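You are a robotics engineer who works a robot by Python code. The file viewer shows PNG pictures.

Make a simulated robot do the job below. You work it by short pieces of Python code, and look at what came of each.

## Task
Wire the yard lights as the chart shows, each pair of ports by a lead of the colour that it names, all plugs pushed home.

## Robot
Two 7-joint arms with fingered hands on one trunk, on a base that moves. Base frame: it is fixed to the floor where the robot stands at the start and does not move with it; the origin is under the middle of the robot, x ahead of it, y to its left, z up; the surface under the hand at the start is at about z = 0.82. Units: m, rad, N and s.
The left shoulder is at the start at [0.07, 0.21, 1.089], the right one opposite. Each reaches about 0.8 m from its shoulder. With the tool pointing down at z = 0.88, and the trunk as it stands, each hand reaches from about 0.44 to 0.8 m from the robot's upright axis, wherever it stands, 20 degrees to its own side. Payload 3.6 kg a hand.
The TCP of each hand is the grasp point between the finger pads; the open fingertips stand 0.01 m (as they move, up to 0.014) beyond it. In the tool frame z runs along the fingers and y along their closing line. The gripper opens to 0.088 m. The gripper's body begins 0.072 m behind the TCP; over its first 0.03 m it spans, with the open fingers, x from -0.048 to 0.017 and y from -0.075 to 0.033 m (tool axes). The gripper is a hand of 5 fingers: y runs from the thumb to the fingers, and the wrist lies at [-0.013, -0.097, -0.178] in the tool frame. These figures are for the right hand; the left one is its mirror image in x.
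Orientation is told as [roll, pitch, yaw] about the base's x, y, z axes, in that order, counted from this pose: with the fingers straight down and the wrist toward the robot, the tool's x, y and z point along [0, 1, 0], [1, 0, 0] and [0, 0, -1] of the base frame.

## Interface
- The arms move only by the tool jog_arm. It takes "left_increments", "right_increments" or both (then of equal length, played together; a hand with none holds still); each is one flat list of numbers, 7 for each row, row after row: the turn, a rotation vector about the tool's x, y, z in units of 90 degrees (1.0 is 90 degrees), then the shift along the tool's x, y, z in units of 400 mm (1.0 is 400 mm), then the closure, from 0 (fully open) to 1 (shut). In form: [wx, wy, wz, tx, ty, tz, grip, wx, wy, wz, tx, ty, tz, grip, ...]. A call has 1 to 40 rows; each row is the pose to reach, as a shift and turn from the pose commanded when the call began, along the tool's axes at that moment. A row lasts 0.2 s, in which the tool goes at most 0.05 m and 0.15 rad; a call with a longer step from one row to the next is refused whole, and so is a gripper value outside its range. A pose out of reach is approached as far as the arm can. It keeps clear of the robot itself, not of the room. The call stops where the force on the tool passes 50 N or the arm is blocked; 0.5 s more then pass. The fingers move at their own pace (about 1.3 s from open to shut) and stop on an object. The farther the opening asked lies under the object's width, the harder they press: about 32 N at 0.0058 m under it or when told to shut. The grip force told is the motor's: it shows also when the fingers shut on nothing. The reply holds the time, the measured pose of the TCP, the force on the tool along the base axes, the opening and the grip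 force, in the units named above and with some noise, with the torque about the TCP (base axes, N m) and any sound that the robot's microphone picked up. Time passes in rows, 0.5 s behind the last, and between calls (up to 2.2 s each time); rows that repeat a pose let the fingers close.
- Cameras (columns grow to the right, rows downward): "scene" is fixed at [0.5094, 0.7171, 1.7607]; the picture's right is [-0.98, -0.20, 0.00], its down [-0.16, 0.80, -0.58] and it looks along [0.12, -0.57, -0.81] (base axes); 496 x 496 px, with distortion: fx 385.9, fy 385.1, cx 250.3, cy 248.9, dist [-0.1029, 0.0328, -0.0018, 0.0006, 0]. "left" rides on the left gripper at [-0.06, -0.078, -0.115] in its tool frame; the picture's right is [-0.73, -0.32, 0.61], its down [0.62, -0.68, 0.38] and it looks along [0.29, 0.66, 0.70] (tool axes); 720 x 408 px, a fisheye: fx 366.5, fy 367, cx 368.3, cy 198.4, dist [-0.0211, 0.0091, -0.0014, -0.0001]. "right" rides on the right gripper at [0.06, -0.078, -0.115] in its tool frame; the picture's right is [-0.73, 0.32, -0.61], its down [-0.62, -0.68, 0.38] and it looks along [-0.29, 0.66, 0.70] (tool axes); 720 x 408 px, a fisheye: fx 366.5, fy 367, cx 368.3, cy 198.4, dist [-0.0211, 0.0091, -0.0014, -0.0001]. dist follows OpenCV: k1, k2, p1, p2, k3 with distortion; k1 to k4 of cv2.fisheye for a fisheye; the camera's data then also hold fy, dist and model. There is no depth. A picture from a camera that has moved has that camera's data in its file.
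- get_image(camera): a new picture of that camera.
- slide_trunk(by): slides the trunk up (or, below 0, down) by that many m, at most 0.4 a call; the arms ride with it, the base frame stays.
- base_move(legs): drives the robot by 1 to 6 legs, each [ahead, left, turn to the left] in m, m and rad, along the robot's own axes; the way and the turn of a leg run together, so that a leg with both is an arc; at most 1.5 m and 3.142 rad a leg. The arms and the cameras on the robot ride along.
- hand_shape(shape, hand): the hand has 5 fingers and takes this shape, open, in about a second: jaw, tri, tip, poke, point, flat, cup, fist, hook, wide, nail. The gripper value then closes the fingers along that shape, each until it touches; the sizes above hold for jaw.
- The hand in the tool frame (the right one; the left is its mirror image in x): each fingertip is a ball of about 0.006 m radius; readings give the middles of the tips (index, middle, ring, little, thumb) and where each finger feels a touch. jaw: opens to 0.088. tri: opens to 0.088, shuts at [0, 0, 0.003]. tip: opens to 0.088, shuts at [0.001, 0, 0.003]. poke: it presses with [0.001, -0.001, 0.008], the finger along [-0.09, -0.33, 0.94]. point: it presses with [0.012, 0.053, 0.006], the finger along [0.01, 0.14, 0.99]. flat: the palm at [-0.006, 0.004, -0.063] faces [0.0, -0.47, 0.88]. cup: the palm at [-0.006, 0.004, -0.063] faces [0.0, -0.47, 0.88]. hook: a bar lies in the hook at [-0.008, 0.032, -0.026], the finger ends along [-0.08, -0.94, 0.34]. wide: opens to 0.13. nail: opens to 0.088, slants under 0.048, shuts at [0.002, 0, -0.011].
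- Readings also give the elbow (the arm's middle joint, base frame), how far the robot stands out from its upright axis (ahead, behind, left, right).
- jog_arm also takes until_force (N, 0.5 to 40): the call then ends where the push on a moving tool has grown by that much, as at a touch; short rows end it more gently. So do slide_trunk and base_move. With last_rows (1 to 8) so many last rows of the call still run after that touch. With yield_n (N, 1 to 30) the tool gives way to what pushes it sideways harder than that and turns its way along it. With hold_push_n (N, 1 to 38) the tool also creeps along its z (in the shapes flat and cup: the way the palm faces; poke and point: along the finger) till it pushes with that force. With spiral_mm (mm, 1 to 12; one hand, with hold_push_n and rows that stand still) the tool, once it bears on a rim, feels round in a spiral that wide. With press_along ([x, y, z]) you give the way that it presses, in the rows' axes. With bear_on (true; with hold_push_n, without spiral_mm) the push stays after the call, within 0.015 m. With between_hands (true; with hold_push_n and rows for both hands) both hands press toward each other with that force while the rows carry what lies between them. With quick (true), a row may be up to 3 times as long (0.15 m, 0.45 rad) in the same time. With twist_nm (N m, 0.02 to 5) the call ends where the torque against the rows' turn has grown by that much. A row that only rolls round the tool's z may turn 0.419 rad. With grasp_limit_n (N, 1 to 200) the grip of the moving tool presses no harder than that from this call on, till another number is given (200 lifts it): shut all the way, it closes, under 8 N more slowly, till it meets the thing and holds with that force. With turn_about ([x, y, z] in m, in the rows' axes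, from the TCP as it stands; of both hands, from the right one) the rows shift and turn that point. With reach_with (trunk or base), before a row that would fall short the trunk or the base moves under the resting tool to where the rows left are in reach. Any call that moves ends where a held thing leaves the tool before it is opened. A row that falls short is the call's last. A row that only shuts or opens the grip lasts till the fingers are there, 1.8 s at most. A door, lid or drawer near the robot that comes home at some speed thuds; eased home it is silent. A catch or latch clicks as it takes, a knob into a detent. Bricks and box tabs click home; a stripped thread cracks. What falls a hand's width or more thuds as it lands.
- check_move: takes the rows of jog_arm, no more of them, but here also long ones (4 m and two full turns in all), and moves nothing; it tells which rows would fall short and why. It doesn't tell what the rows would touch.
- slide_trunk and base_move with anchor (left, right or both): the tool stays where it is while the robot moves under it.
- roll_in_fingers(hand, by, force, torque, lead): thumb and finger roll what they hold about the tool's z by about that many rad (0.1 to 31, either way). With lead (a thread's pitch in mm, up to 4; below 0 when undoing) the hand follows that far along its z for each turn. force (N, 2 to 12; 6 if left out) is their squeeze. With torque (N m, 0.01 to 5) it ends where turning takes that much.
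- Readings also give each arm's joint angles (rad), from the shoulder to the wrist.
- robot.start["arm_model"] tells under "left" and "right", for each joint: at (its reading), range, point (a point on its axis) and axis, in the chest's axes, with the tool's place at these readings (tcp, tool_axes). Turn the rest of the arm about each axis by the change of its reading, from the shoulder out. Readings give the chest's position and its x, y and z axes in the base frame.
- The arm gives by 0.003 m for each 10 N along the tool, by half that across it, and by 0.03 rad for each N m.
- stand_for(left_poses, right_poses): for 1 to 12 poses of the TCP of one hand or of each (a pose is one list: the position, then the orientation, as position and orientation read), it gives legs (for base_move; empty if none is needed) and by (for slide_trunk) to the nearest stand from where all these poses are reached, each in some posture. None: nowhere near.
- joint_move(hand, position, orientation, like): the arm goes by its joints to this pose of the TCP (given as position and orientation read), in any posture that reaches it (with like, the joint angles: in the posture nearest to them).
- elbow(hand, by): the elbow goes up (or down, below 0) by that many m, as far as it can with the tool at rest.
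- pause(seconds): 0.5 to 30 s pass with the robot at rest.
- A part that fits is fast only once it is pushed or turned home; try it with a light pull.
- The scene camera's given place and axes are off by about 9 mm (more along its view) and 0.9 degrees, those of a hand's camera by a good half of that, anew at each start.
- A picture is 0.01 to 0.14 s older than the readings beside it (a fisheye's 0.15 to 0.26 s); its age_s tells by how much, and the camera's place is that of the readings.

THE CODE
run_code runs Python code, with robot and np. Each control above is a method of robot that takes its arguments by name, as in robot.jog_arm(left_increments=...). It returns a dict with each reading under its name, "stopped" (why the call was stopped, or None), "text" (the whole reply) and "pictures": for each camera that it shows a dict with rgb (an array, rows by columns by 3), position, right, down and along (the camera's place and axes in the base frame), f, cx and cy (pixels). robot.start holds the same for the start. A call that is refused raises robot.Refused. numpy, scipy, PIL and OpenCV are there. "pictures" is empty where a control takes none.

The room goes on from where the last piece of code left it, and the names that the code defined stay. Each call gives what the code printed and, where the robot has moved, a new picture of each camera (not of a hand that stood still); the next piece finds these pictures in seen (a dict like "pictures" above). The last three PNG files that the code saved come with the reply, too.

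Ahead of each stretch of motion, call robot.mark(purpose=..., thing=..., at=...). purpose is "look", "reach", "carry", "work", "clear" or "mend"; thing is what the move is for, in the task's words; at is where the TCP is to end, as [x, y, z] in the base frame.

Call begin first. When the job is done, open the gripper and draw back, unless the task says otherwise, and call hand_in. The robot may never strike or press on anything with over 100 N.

Request:
begin()

```text
The code runs in /workdir/runs/start0.
t: 0.0
left_position: [0.4799, 0.3052, 1.2037]
left_orientation: [0.0, 0.001, 0.0]
left_wrist_force: [0.2, -1.2, 0.1]
left_moment: [0.01, 0.0, -0.03]
left_opening: 0.0879
left_grip_force: 0.1
left_shape: jaw
left_fingertips: [[-0.0046, 0.0488, 0.002], [0.0086, 0.0497, 0.0037], [0.023, 0.0501, 0.0007], [0.0361, 0.0478, -0.0156], [-0.0004, -0.0506, -0.0001]]
left_joint angles: [-0.136, 2.29, 0.593, 1.695, 2.042, -1.22, 0.51]
left_elbow: [0.1216, 0.4293, 1.295]
right_position: [0.5568, -0.1181, 1.1685]
right_orientation: [0.0, 0.0, 0.001]
right_wrist_force: [0.9, 0.1, 0.5]
right_moment: [-0.02, 0.03, -0.04]
right_opening: 0.0875
right_grip_force: 0.1
right_shape: jaw
right_fingertips: [[0.0049, 0.0491, 0.0022], [-0.0085, 0.0497, 0.0029], [-0.0234, 0.0502, 0.0002], [-0.0359, 0.0477, -0.0161], [0.0007, -0.0504, 0.0008]]
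right_joint angles: [2.302, 0.564, -1.778, 1.534, 1.648, -1.412, 0.958]
right_elbow: [0.2794, -0.3503, 1.268]
trunk travel left (down, up): [-0.625, 0.315]
robot x, y, heading: [0.0008, -0.0032, -0.001]
stands out: [0.62, 0.267, 0.509, 0.421]
chest position: [0.0036, 0.0005, 1.0894]
chest axes: [[1.0, 0.0, -0.0024], [0.0, 1.0, -0.0006], [0.0024, 0.0006, 1.0]]
at 0 s; pictures: scene, right, left
```

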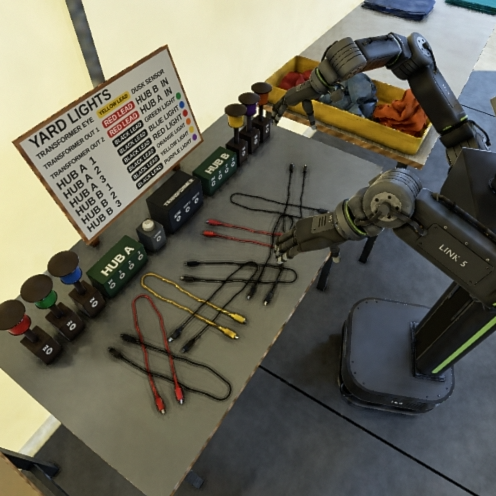

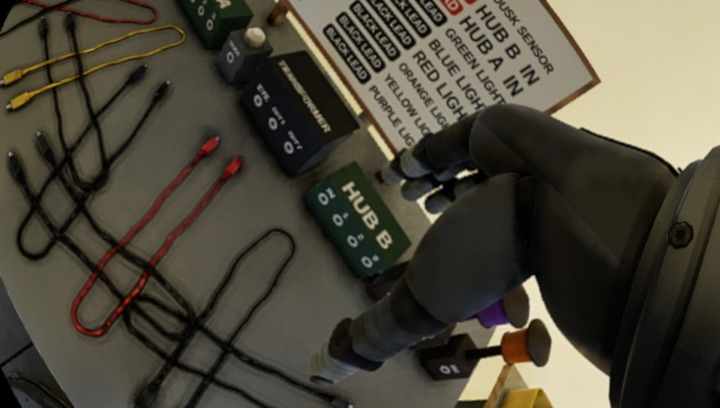

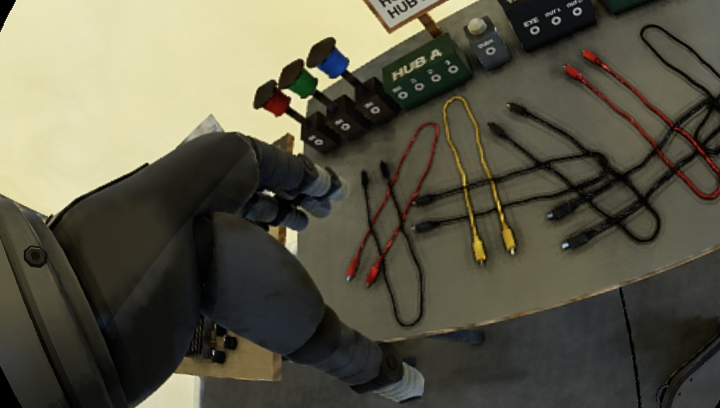

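```python
import numpy as np, cv2, os, json
from PIL import Image
print(os.getcwd())
S=robot.start
print(S.keys())
for k,p in S['pictures'].items():
    print(k,{a:(b if a!='rgb' else b.shape) for a,b in p.items()})
print(json.dumps(S['arm_model'],default=lambda x:np.array(x).tolist()))
def crop(p,box,s,name):
    im=Image.fromarray(p['rgb'] if isinstance(p,dict) else p).crop(box)
    im=im.resize((int(im.width*s),int(im.height*s)),Image.LANCZOS); im.save(name)
P0=S['pictures']
crop(P0['scene'],(0,30,300,300),4,'a.png')
crop(P0['scene'],(80,140,360,440),4,'b.png')
crop(P0['right'],(0,0,720,408),2,'c.png')
```

```text
/workdir/runs/start0
dict_keys(['stopped', 'text', 't', 'left_position', 'left_orientation', 'left_wrist_force', 'left_moment', 'left_opening', 'left_grip_force', 'left_shape', 'left_fingertips', 'left_joint angles', 'left_elbow', 'right_position', 'right_orientation', 'right_wrist_force', 'right_moment', 'right_opening', 'right_grip_force', 'right_shape', 'right_fingertips', 'right_joint angles', 'right_elbow', 'trunk travel left (down, up)', 'robot x, y, heading', 'stands out', 'chest position', 'chest axes', 'pictures', 'arm_model'])
scene {'position': array([0.5094, 0.7171, 1.7607]), 'right': array([-0.9802, -0.1982,  0.    ]), 'down': array([-0.1608,  0.7952, -0.5846]), 'along': array([ 0.1159, -0.573 , -0.8113]), 'f': 385.9, 'cx': 250.3, 'cy': 248.9, 'fy': 385.1, 'dist': array([-0.1029,  0.0328, -0.0018,  0.0006,  0.    ]), 'model': 'radial', 'age_s': 0.046, 'rgb': (496, 496, 3)}
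right {'position': array([ 0.478 , -0.0595,  1.2825]), 'right': array([ 0.3223, -0.7265,  0.6068]), 'down': array([-0.6817, -0.623 , -0.3838]), 'along': array([ 0.6569, -0.2899, -0.696 ]), 'f': 366.5, 'cx': 368.3, 'cy': 198.4, 'fy': 367.0, 'dist': array([-0.0211,  0.0091, -0.0014, -0.0001]), 'model': 'fisheye', 'age_s': 0.242, 'rgb': (408, 720, 3)}
left {'position': array([0.4013, 0.2468, 1.3201]), 'right': array([-0.3227, -0.7267, -0.6065]), 'down': array([-0.6818,  0.6228, -0.3836]), 'along': array([ 0.6565,  0.2897, -0.6964]), 'f': 366.5, 'cx': 368.3, 'cy': 198.4, 'fy': 367.0, 'dist': array([-0.0211,  0.0091, -0.0014, -0.0001]), 'model': 'fisheye', 'age_s': 0.165, 'rgb': (408, 720, 3)}
{"left": {"at": [-0.13648, 2.28917, 0.59341, 1.69419, 2.04238, -1.22086, 0.50981], "range": [[-1.15192, 2.96706], [-0.40143, 2.56563], [-2.56563, 2.56563], [0.03491, 2.51327], [-2.86234, 2.86234], [-1.41372, 1.41372], [-3.00197, 3.00197]], "point": [[0.0674, 0.1417, 0.0004], [0.0674, 0.2097, 0.0004], [0.0755, 0.2789, 0.0605], [0.1199, 0.4298, 0.2096], [0.2058, 0.4075, 0.2504], [0.3761, 0.3168, 0.2946], [0.4094, 0.3168, 0.2509]], "axis": [[0.0, -1.0, -0.0006], [0.991, 0.0001, -0.1336], [-0.0879, -0.7525, -0.6527], [0.4707, 0.5461, -0.693], [-0.8604, 0.458, -0.2235], [-0.3879, -0.8729, -0.2959], [-0.6056, -0.0007, 0.7958]], "slides": [false, false, false, false, false, false, false], "tcp": [0.4739, 0.3043, 0.1173], "tool_axes": [[-0.0005, 1.0, 0.0004], [1.0, 0.0005, 0.0048], [0.0048, 0.0004, -1.0]]}, "right": {"at": [2.30174, 0.56444, -1.77849, 1.53484, 1.64811, -1.41162, 0.95749], "range": [[-1.15192, 2.96706], [-0.40143, 2.56563], [-2.56563, 2.56563], [0.03491, 2.51327], [-2.86234, 2.86234], [-1.41372, 1.41372], [-3.00197, 3.00197]], "point": [[0.0674, -0.143, 0.0002], [0.0674, -0.2109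, 0.0002], [0.1251, -0.2602, 0.0522], [0.2753, -0.351, 0.1793], [0.3442, -0.2923, 0.2159], [0.4529, -0.1325, 0.259], [0.4861, -0.1325, 0.2152]], "axis": [[0.0, -1.0, -0.0006], [0.6693, 0.0004, -0.743], [0.6277, -0.5352, 0.5652], [-0.573, 0.1738, 0.8009], [0.5491, 0.8069, 0.2178], [0.6508, -0.5763, 0.4943], [0.6047, -0.0002, -0.7964]], "slides": [false, false, false, false, false, false, false], "tcp": [0.5504, -0.1199, 0.0815], "tool_axes": [[0.0009, 1.0, 0.0004], [1.0, -0.0009, 0.0037], [0.0037, 0.0004, -1.0]]}}
at 0 s; pictures: a.png, b.png, c.png
```

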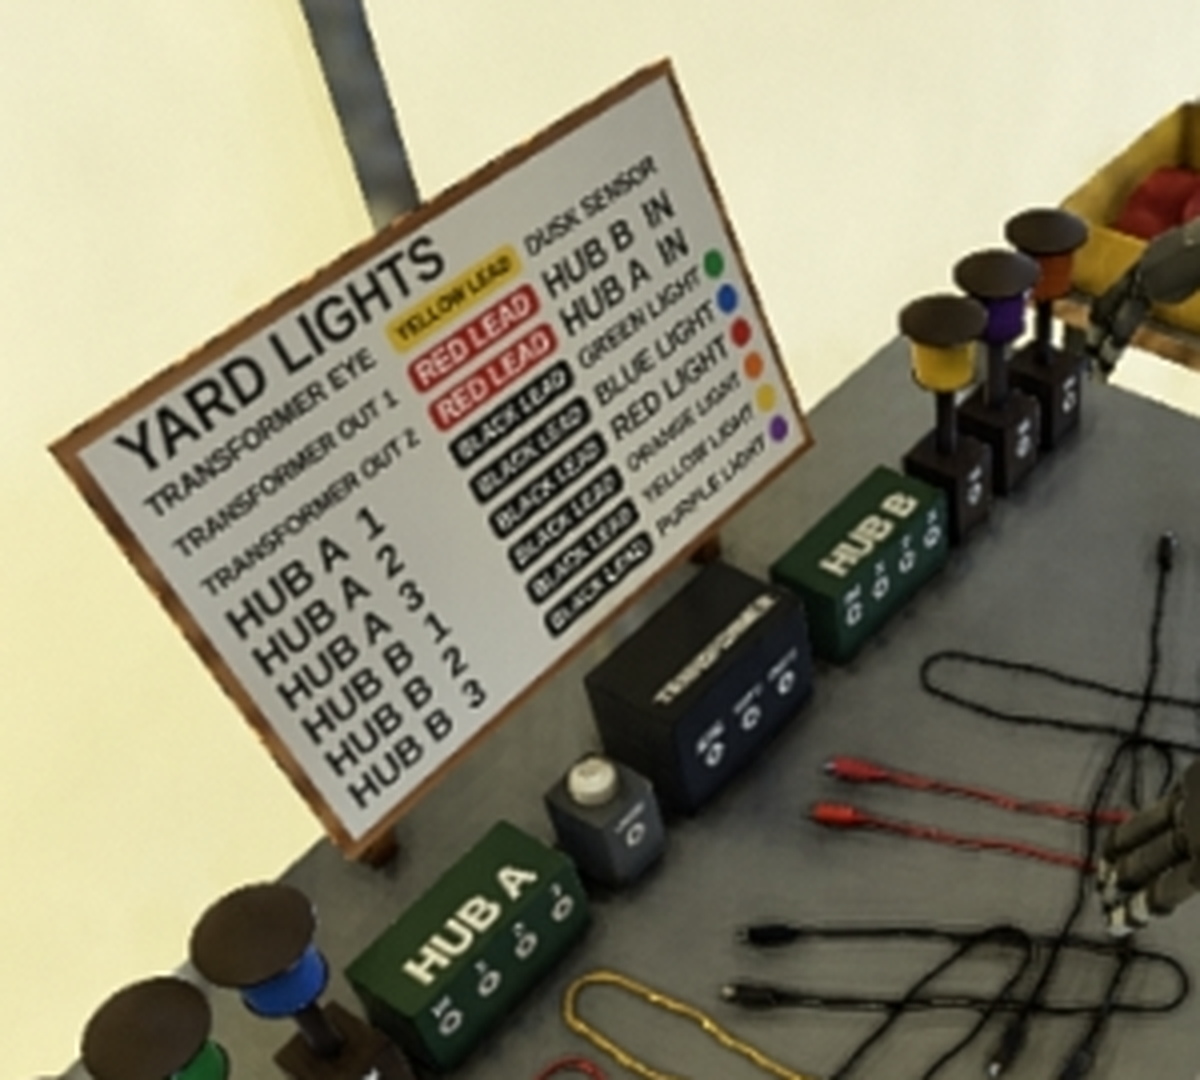

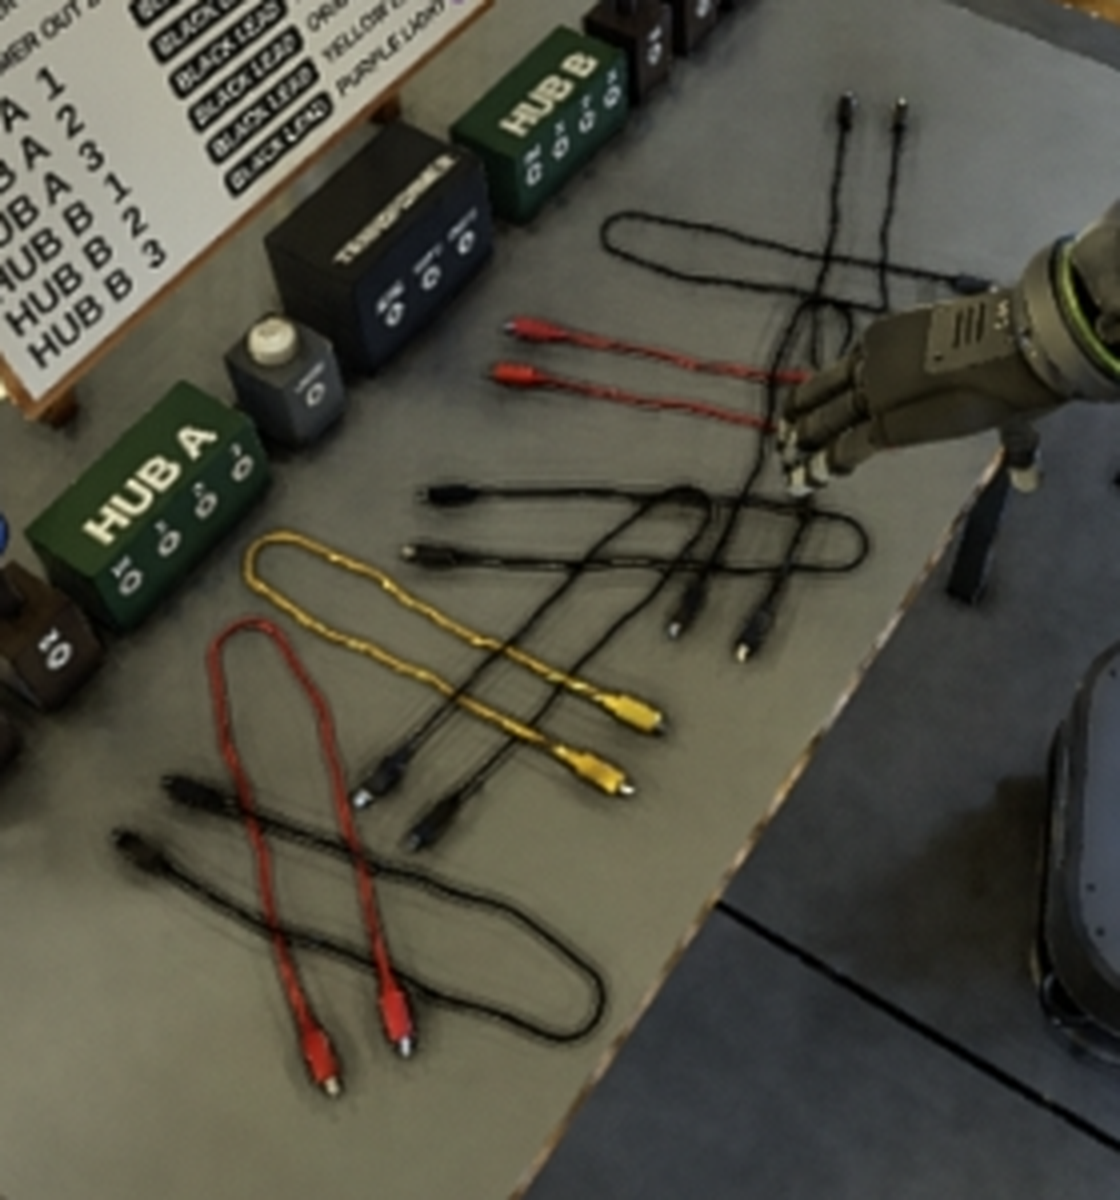

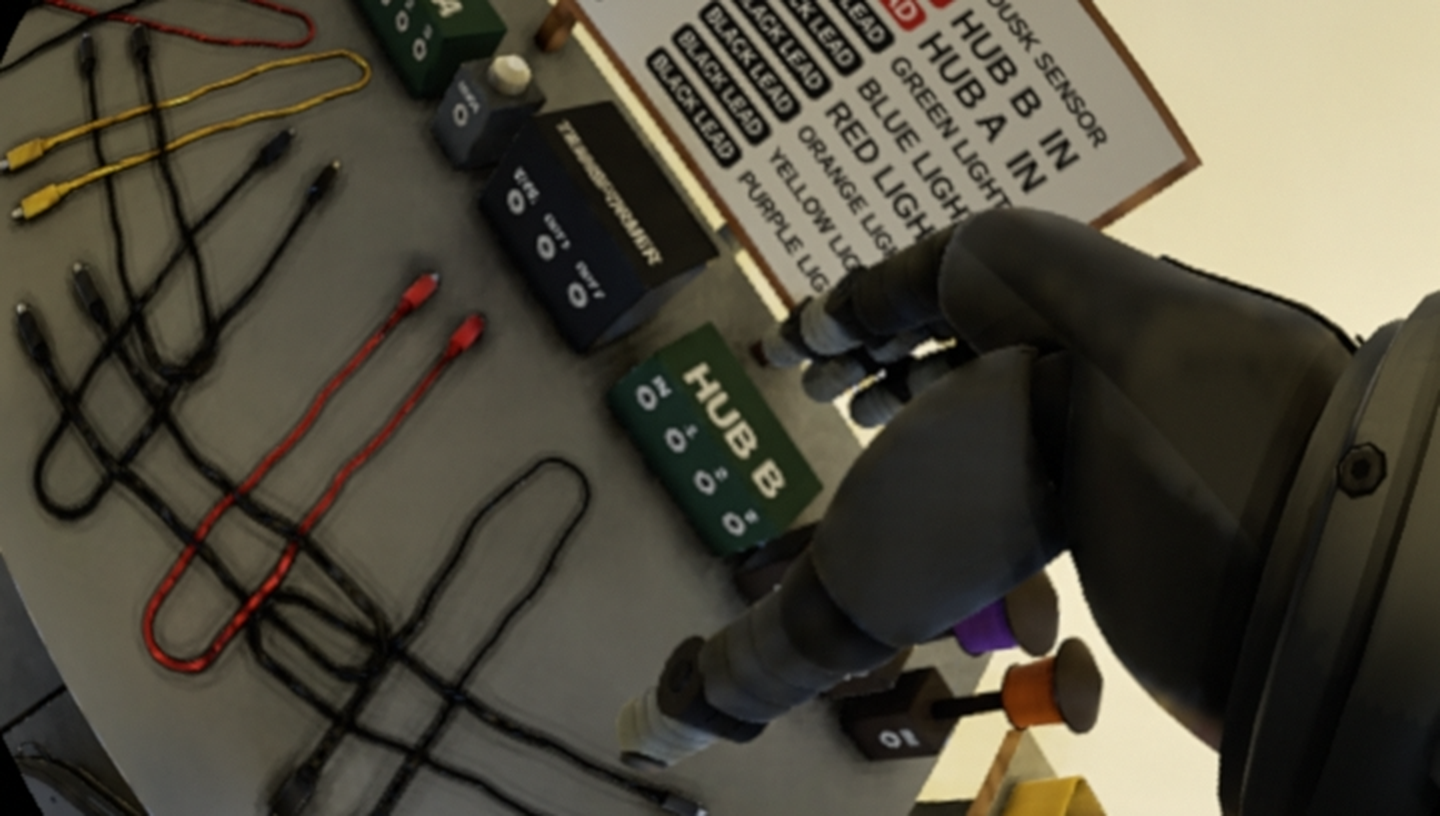

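```python
open('lib.py','w').write('''
import numpy as np, cv2
from PIL import Image, ImageDraw
from scipy.spatial.transform import Rotation as Rot
def camR(p):
    R=np.array([p['right'],p['down'],p['along']],float)
    U,_,Vt=np.linalg.svd(R); return U@Vt
def proj(p,X):
    X=np.atleast_2d(np.array(X,float))
    c=(X-np.array(p['position']))@camR(p).T
    d=p['dist']
    if p['model']=='fisheye':
        r=np.hypot(c[:,0],c[:,1])+1e-12; th=np.arctan2(r,c[:,2])
        td=th*(1+d[0]*th**2+d[1]*th**4+d[2]*th**6+d[3]*th**8)
        x=c[:,0]/r*td; y=c[:,1]/r*td
    else:
        x0=c[:,0]/c[:,2]; y0=c[:,1]/c[:,2]; r2=x0*x0+y0*y0
        k=1+d[0]*r2+d[1]*r2*r2+d[4]*r2**3
        x=x0*k+2*d[2]*x0*y0+d[3]*(r2+2*x0*x0); y=y0*k+d[2]*(r2+2*y0*y0)+2*d[3]*x0*y0
    return np.stack([p['f']*x+p['cx'],p['fy']*y+p['cy']],1)
def ray(p,uv):
    uv=np.atleast_2d(np.array(uv,float))
    x=(uv[:,0]-p['cx'])/p['f']; y=(uv[:,1]-p['cy'])/p['fy']; d=p['dist']
    if p['model']=='fisheye':
        td=np.hypot(x,y)+1e-12; th=td.copy()
        for _ in range(20):
            th=td/(1+d[0]*th**2+d[1]*th**4+d[2]*th**6+d[3]*th**8)
        c=np.stack([x/td*np.sin(th),y/td*np.sin(th),np.cos(th)],1)
    else:
        x0=x.copy();y0=y.copy()
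        for _ in range(30):
            r2=x0*x0+y0*y0;k=1+d[0]*r2+d[1]*r2*r2+d[4]*r2**3
            x0,y0=(x-2*d[2]*x0*y0-d[3]*(r2+2*x0*x0))/k,(y-d[2]*(r2+2*y0*y0)-2*d[3]*x0*y0)/k
        c=np.stack([x0,y0,np.ones_like(x0)],1); c/=np.linalg.norm(c,axis=1)[:,None]
    return c@camR(p)
def onz(p,uv,z):
    r=ray(p,uv); o=np.array(p['position']); return o+r*((z-o[2])/r[:,2])[:,None]
def onx(p,uv,x):
    r=ray(p,uv); o=np.array(p['position']); return o+r*((x-o[0])/r[:,0])[:,None]
def tri(obs):
    A=np.zeros((3,3));b=np.zeros(3)
    for p,uv in obs:
        r=ray(p,uv)[0];M=np.eye(3)-np.outer(r,r);A+=M;b+=M@np.array(p['position'])
    X=np.linalg.solve(A,b)
    return X,[np.round(proj(p,X)[0]-np.array(uv),1) for p,uv in obs]
def warp(p,o,eu,ev,nu,nv):
    u,v=np.meshgrid(np.arange(nu),np.arange(nv))
    X=np.array(o)+u[...,None]*np.array(eu)+v[...,None]*np.array(ev)
    X=X.reshape(-1,3)
    uv=proj(p,X).reshape(nv,nu,2).astype(np.float32)
    if p['model']!='fisheye':
        pass
    return cv2.remap(np.ascontiguousarray(p['rgb']),uv[...,0],uv[...,1],cv2.INTER_CUBIC)
def gam(im,g=0.7):
    return (255*(im/255.)**g).astype(np.uint8)
def top(p,x0,x1,y0,y1,z,res,name=None,grid=0.05,g=0.7):
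    # up = +x, left = +y
    nu=int((y1-y0)/res);nv=int((x1-x0)/res)
    im=gam(warp(p,[x1,y1,z],[0,-res,0],[-res,0,0],nu,nv),g)
    I=Image.fromarray(im);D=ImageDraw.Draw(I)
    if grid:
        for x in np.arange(np.ceil(x0/grid),np.floor(x1/grid)+1)*grid:
            v=(x1-x)/res; D.text((2,v-5),'%.2f'%x,fill=(0,255,255))
            for y in np.arange(np.ceil(y0/grid),np.floor(y1/grid)+1)*grid:
                u=(y1-y)/res; D.line([u-3,v,u+3,v],fill=(0,255,255));D.line([u,v-3,u,v+3],fill=(0,255,255))
        for y in np.arange(np.ceil(y0/grid),np.floor(y1/grid)+1)*grid:
            D.text(((y1-y)/res-12,2),'%.2f'%y,fill=(0,255,255))
    if name: I.save(name)
    return I
def crop(p,box,s,name=None,g=0.75,pts=None):
    a=p['rgb'] if isinstance(p,dict) else p
    x0,y0,x1,y1=[int(round(v)) for v in box]
    im=Image.fromarray(gam(a,g)).crop((x0,y0,x1,y1))
    im=im.resize((int(im.width*s),int(im.height*s)),Image.BICUBIC)
    if pts is not None:
        D=ImageDraw.Draw(im)
        for u,v in pts:
            u=(u-x0+.5)*s-.5;v=(v-y0+.5)*s-.5
            D.line([u-5,v,u+5,v],fill=(0,255,255));D.line([u,v-5,u,v+5],fill=(0,255,255))
    if name: im.save(name)
    return im
''')
exec(open('lib.py').read())
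top(P0['scene'],0.25,1.05,-0.7,0.8,0.825,0.001,'a.png')
top(P0['left'],0.25,1.05,-0.7,0.8,0.825,0.001,'b.png')
top(P0['right'],0.25,1.05,-0.7,0.8,0.825,0.001,'c.png')
```

```text
at 0 s; pictures: a.png, b.png, c.png
```

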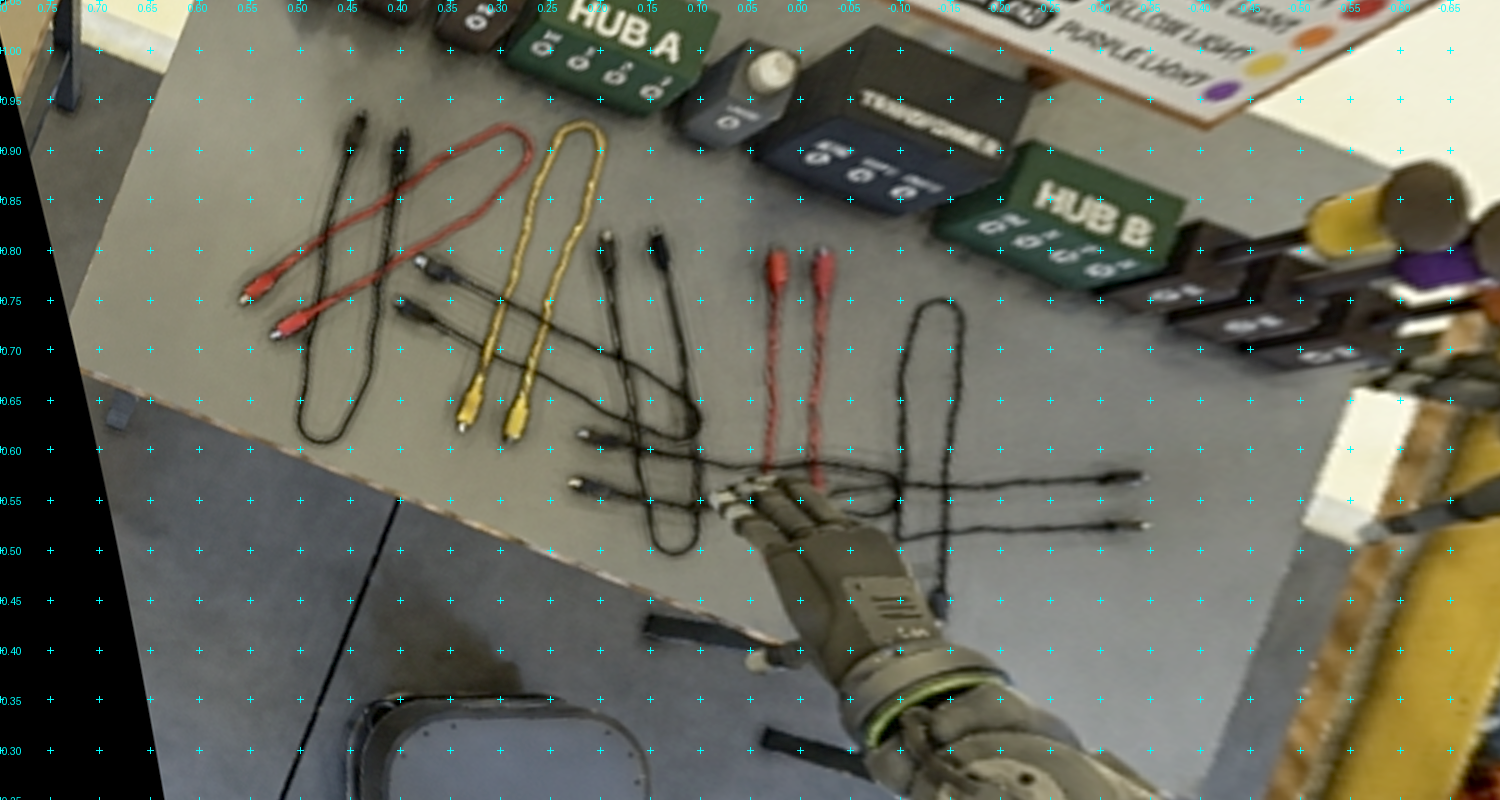

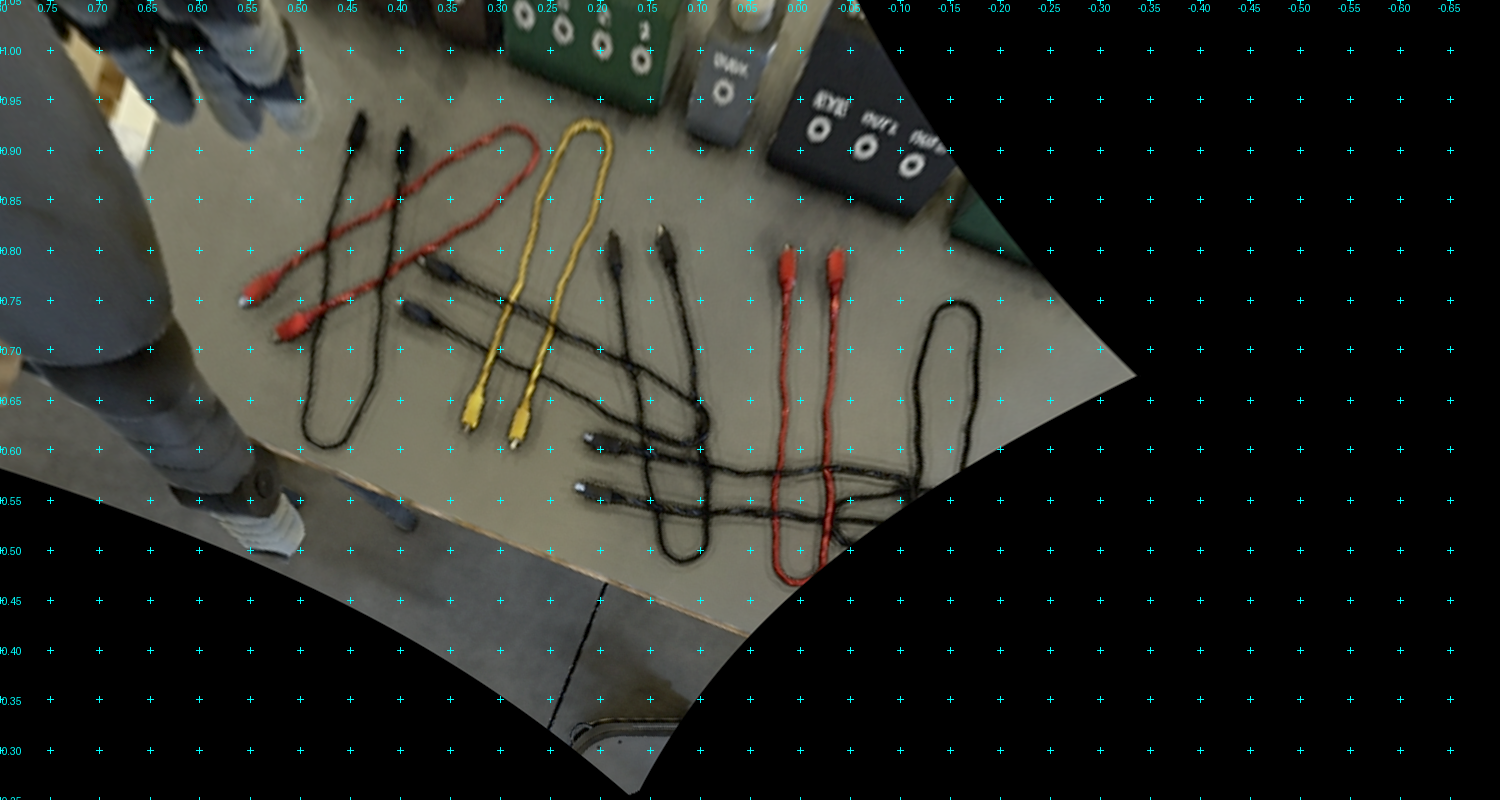

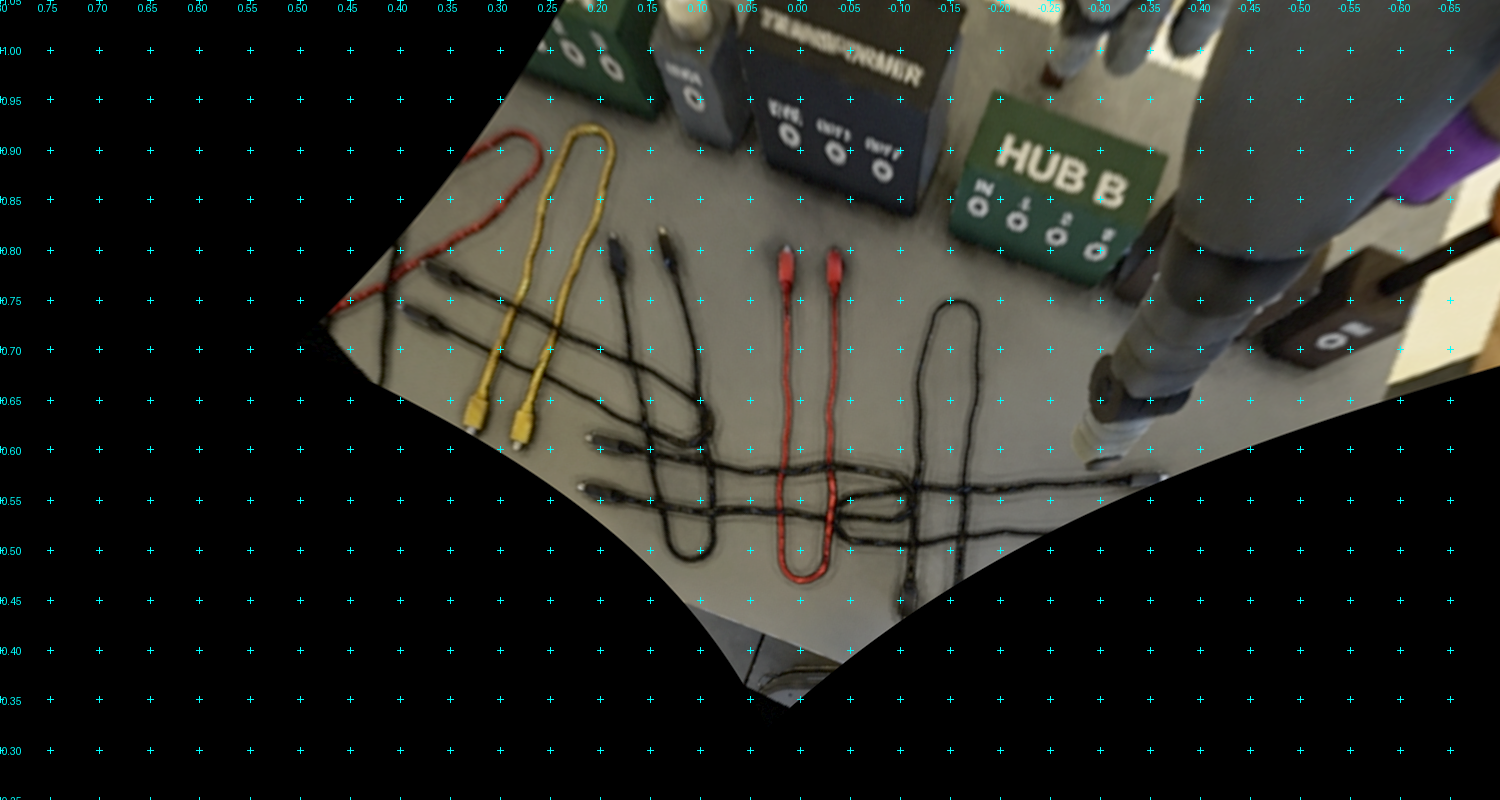

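```python
def avg(cam,n=6):
    ps=[]
    for i in range(n):
        r=robot.get_image(camera=cam)
        p=r['pictures'][cam] if 'pictures' in r else r
        ps.append(p)
    q=dict(ps[-1]); q['rgb']=np.mean([p['rgb'].astype(float) for p in ps],0).round().astype(np.uint8)
    for k in ['position','right','down','along']: q[k]=np.mean([p[k] for p in ps],0)
    return q,ps
r=robot.get_image(camera='left'); print(r.keys()); print(r.get('text'))
A0={}
for c in ['scene','left','right']:
    A0[c],ps=avg(c,6)
    print(c,np.std([p['position'] for p in ps],0),np.std([p['along'] for p in ps],0))
crop(A0['left'],(240,0,640,180),4,'a.png')
crop(A0['right'],(170,0,500,400),3,'b.png')
crop(A0['scene'],(0,80,300,380),4,'c.png')
```

```text
dict_keys(['stopped', 'text', 'taken', 'pictures'])
taken
scene [0. 0. 0.] [0. 0. 0.]
left [0. 0. 0.] [0. 0. 0.]
right [5.55111512e-17 0.00000000e+00 0.00000000e+00] [1.11022302e-16 0.00000000e+00 1.11022302e-16]
at 0 s; pictures: a.png, b.png, c.png
```

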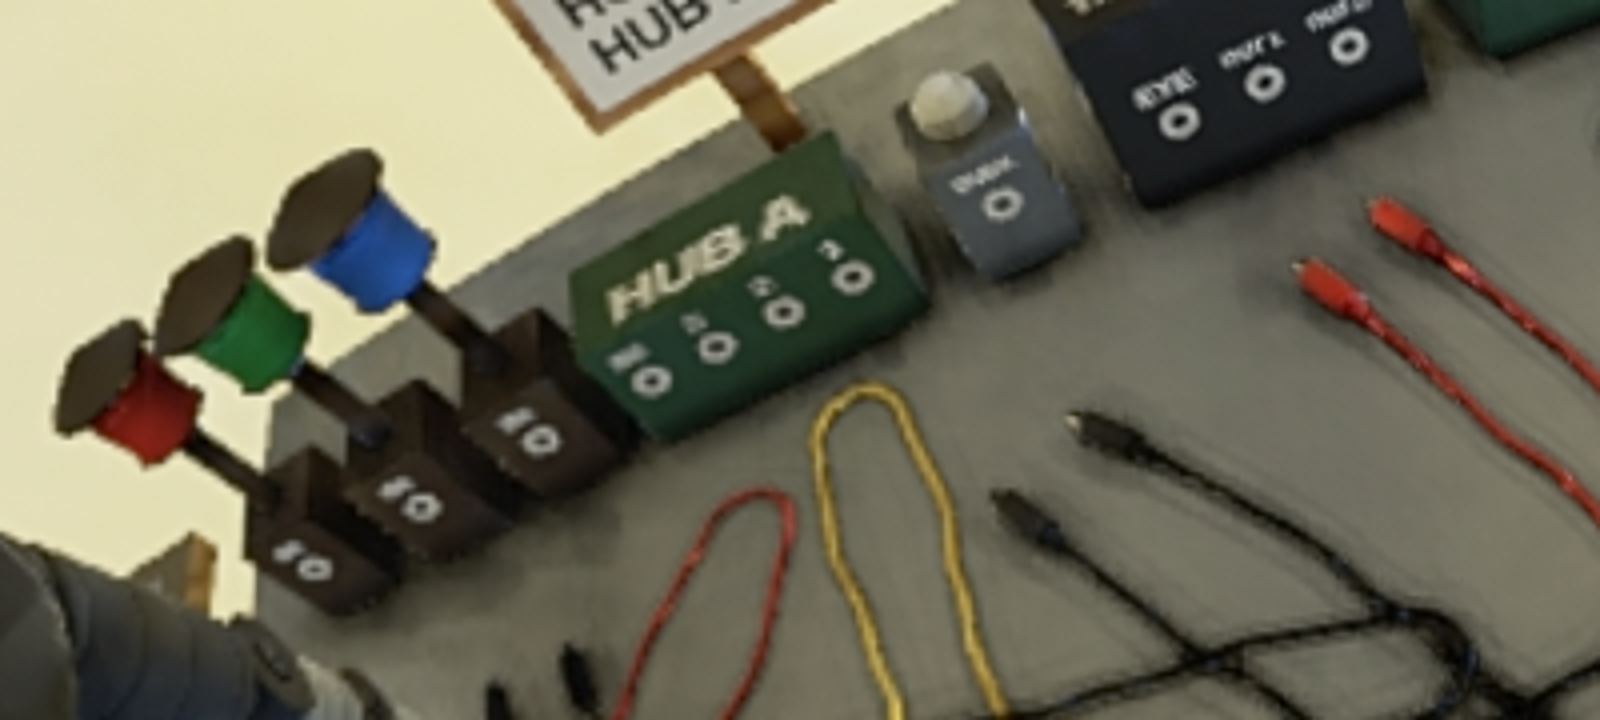

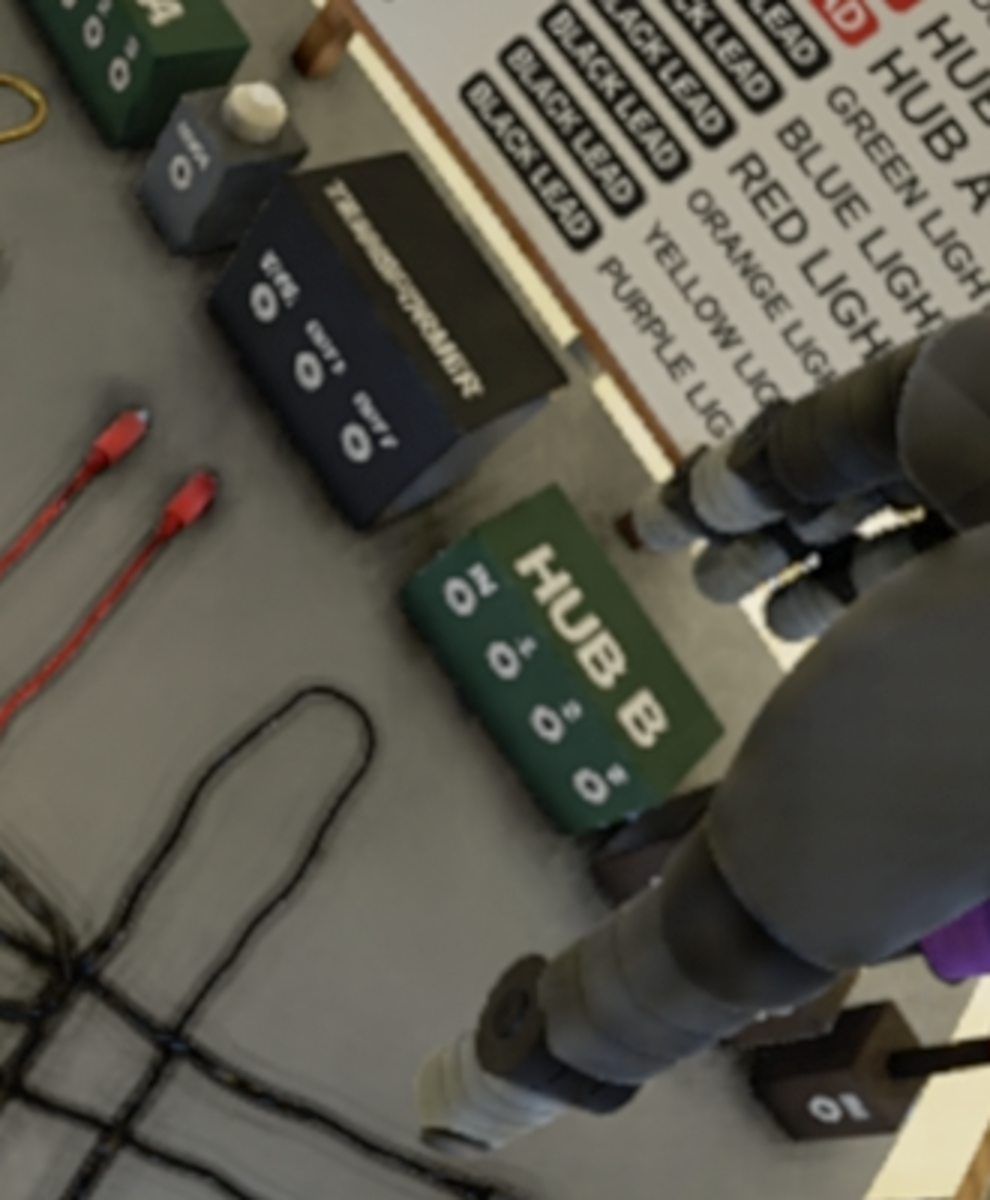

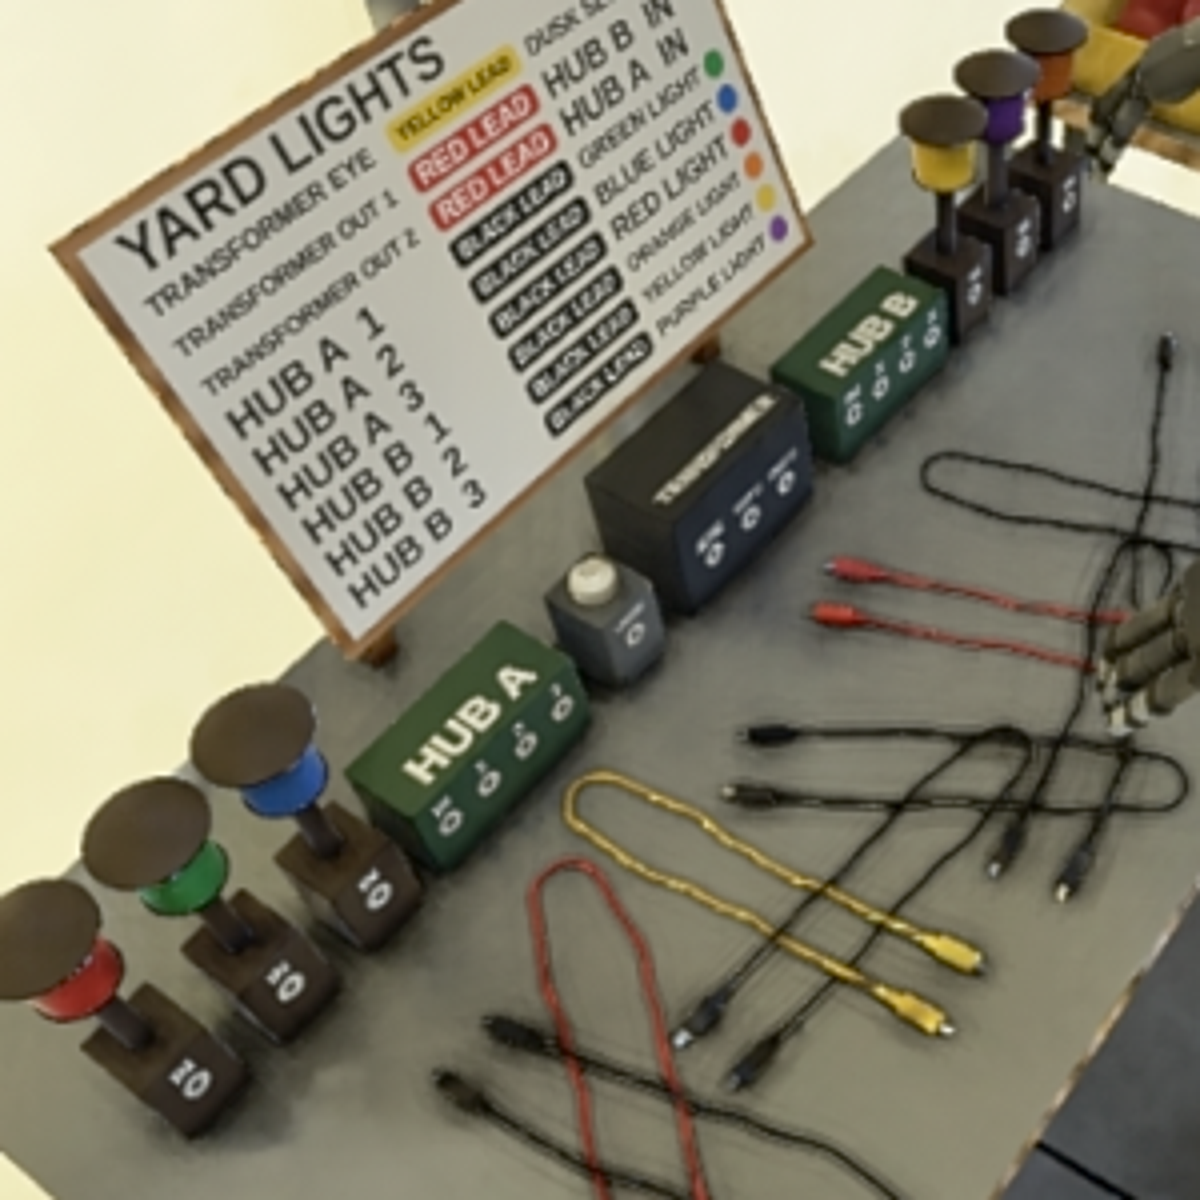

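```python
def uc(pt,x0,y0,s): return ((pt[0]+.5)/s-.5+x0,(pt[1]+.5)/s-.5+y0)
L={'red':(316,569),'green':(423,509),'blue':(540,441),'Ain':(651,381),'A1':(717,347),'A2':(784,312),'A3':(852,276),'dusk':(1002,204),'eye':(1179,121),'o1':(1264,82),'o2':(1349,46)}
Rr={'A2':(93,32),'A3':(120,74),'dusk':(180,172),'eye':(263,302),'o1':(309,370),'o2':(356,443),'Bin':(459,596),'B1':(503,660),'B2':(546,722),'B3':(589,785),'orange':(824,1108)}
Sc={'red':(197,1084),'green':(290,987),'blue':(378,897),'Ain':(449,821),'A1':(488,782),'A2':(525,744),'A3':(561,708),'dusk':(635,634),'eye':(714,552),'o1':(750,517),'o2':(786,482),'Bin':(854,414),'B1':(880,386),'B2':(907,360),'B3':(932,335),'yellow':(975,296),'purple':(1023,246),'orange':(1070,200)}
OBS0={}
for k in Sc:
    o=[('scene',uc(Sc[k],0,80,4))]
    if k in L:o.append(('left',uc(L[k],240,0,4)))
    if k in Rr:o.append(('right',uc(Rr[k],170,0,3)))
    OBS0[k]=o
    if len(o)>1:
        X,e=tri([(A0[c],uv) for c,uv in o]); print(k,X.round(4),e)
```

```text
red [1.0657 0.4881 0.8642] [array([-0.2, -0.3]), array([0. , 0.4])]
green [1.0371 0.414  0.8635] [array([-0.1, -0.3]), array([0. , 0.4])]
blue [1.0085 0.3399 0.8638] [array([-0.3, -0.8]), array([0., 1.])]
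Ain [0.9843 0.2753 0.8635] [array([-0.2, -0.6]), array([0. , 0.9])]
A1 [0.9705 0.2394 0.8626] [array([-0.3, -0.7]), array([0. , 1.1])]
A2 [0.9566 0.2039 0.862 ] [array([-0.1, -0.7]), array([0.1, 1.5]), array([ 0.5, -0.3])]
A3 [0.9436 0.1682 0.8615] [array([-0.3, -1. ]), array([0.1, 1.8]), array([ 0.2, -0.2])]
dusk [0.9137 0.0931 0.8612] [array([-0.2, -1.2]), array([-0.2,  1.9]), array([0.1, 0. ])]
eye [0.88   0.0051 0.8612] [array([-0.1, -1.2]), array([-0.4,  1.9]), array([0.1, 0.2])]
o1 [ 0.8645 -0.0375  0.8601] [array([-0.2, -1.6]), array([-0.7,  2.3]), array([-0.4,  0.5])]
o2 [ 0.8477 -0.0804  0.8594] [array([-0.2, -1.8]), array([-0.8,  2.4]), array([-0.6,  0.6])]
Bin [ 0.8168 -0.1679  0.8527] [array([-0.7, -1. ]), array([-2.3,  1.1])]
B1 [ 0.8038 -0.2051  0.8521] [array([-0.6, -0.9]), array([-2.1,  1. ])]
B2 [ 0.7889 -0.2403  0.8531] [array([-0.6, -1. ]), array([-2.4,  1.1])]
B3 [ 0.7757 -0.2776  0.8512] [array([-0.6, -1. ]), array([-2.4,  1.1])]
orange [ 0.6922 -0.4984  0.8475] [array([-0.6, -1.7]), array([-3.8,  1.1])]
at 0 s; pictures: none, as the robot has not moved
```

```python
ang=np.radians(-21.0)
N=np.array([np.cos(ang),np.sin(ang),0]);Lf=np.array([-np.sin(ang),np.cos(ang),0]);UP=np.array([0,0,1.])
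def toT(X): X=np.array(X);return np.stack([X@N,X@Lf,X@UP],-1)
def frT(n,l,z): return n*N+l*Lf+z*UP
def topT(p,n0,n1,l0,l1,z,res,name=None,grid=0.05,g=0.7,pts=None):
    nu=int((l1-l0)/res);nv=int((n1-n0)/res)
    im=gam(warp(p,frT(n1,l1,z),-res*Lf,-res*N,nu,nv),g)
    I=Image.fromarray(im);D=ImageDraw.Draw(I)
    if grid:
        for x in np.arange(np.ceil(n0/grid),np.floor(n1/grid)+1)*grid:
            v=(n1-x)/res; D.text((2,v-5),'%.2f'%x,fill=(0,255,255))
            for y in np.arange(np.ceil(l0/grid),np.floor(l1/grid)+1)*grid:
                u=(l1-y)/res; D.line([u-2,v,u+2,v],fill=(0,255,255));D.line([u,v-2,u,v+2],fill=(0,255,255))
        for y in np.arange(np.ceil(l0/grid),np.floor(l1/grid)+1)*grid:
            D.text(((l1-y)/res-12,2),'%.2f'%y,fill=(0,255,255))
    if pts is not None:
        for a in pts:
            u=(l1-a[1])/res;v=(n1-a[0])/res; D.ellipse([u-3,v-3,u+3,v+3],outline=(255,0,255))
    if name: I.save(name)
    return I
def T2(name,sc,lf=None,rt=None):
    o=[(A0['scene'],uc(sc,0,80,4))]
    if lf:o.append((A0['left'],uc(lf,240,0,4)))
    if rt:o.append((A0['right'],uc(rt,170,0,3)))
    X,e=tri(o);print(name,toT(X).round(3),e)
T2('blue cap',(252,738),(325,208))
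T2('green cap',(146,833),(205,297))
T2('hubA top front left',(418,833),(577,357))
T2('hubA top back right',(507,620),(832,131),(247,43))
T2('hubA bot front left',(443,872),(657,445))
T2('trafo top front right',(803,391),None,(463,432))
T2('trafo bot front left',(692,616),(1150,210),(213,305))
T2('trafo top back right',(718,360),None,(567,380))
T2('chart bl',(352,662),(600,133))
topT(A0['left'],0.35,0.9,0.0,0.95,0.825,0.0006,'a.png')
topT(A0['right'],0.35,0.9,-0.3,0.65,0.825,0.0006,'b.png')
I1=topT(A0['scene'],-0.6,1.2,-0.8,1.6,0.0,0.003,None,grid=0.2)
I2=topT(A0['scene'],-0.6,1.2,-0.8,1.6,0.82,0.003,None,grid=0.2)
I3=topT(A0['left'],-0.6,1.2,-0.8,1.6,0.0,0.003,None,grid=0.2)
I4=topT(A0['left'],-0.6,1.2,-0.8,1.6,0.82,0.003,None,grid=0.2)
Image.fromarray(np.vstack([np.hstack([I1,I2]),np.hstack([I3,I4])])).save('c.png')
```

```text
blue cap [0.848 0.677 1.031] [array([-0.3, -1.3]), array([0. , 1.6])]
green cap [0.847 0.757 1.033] [array([-0.2, -0.5]), array([0. , 0.6])]
hubA top front left [0.816 0.633 0.896] [array([-1., -3.]), array([-0. ,  4.1])]
hubA top back right [0.882 0.472 0.898] [array([-0.3, -1.3]), array([0. , 1.9]), array([-0.1, -0. ])]
hubA bot front left [0.82  0.632 0.824] [array([-0.1, -0.3]), array([0. , 0.4])]
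trafo top front right [0.821 0.195 0.926] [array([-0.3, -0.6]), array([-1.3,  0.6])]
trafo bot front left [0.827 0.352 0.812] [array([-0.3, -1.5]), array([-0.7,  1.8]), array([-0.5,  0.7])]
trafo top back right [0.905 0.198 0.923] [array([-0.6, -1.3]), array([-2.7,  0.9])]
chart bl [0.913 0.575 0.944] [array([-0.4, -1.8]), array([-0. ,  2.3])]
at 0 s; pictures: a.png, b.png, c.png
```

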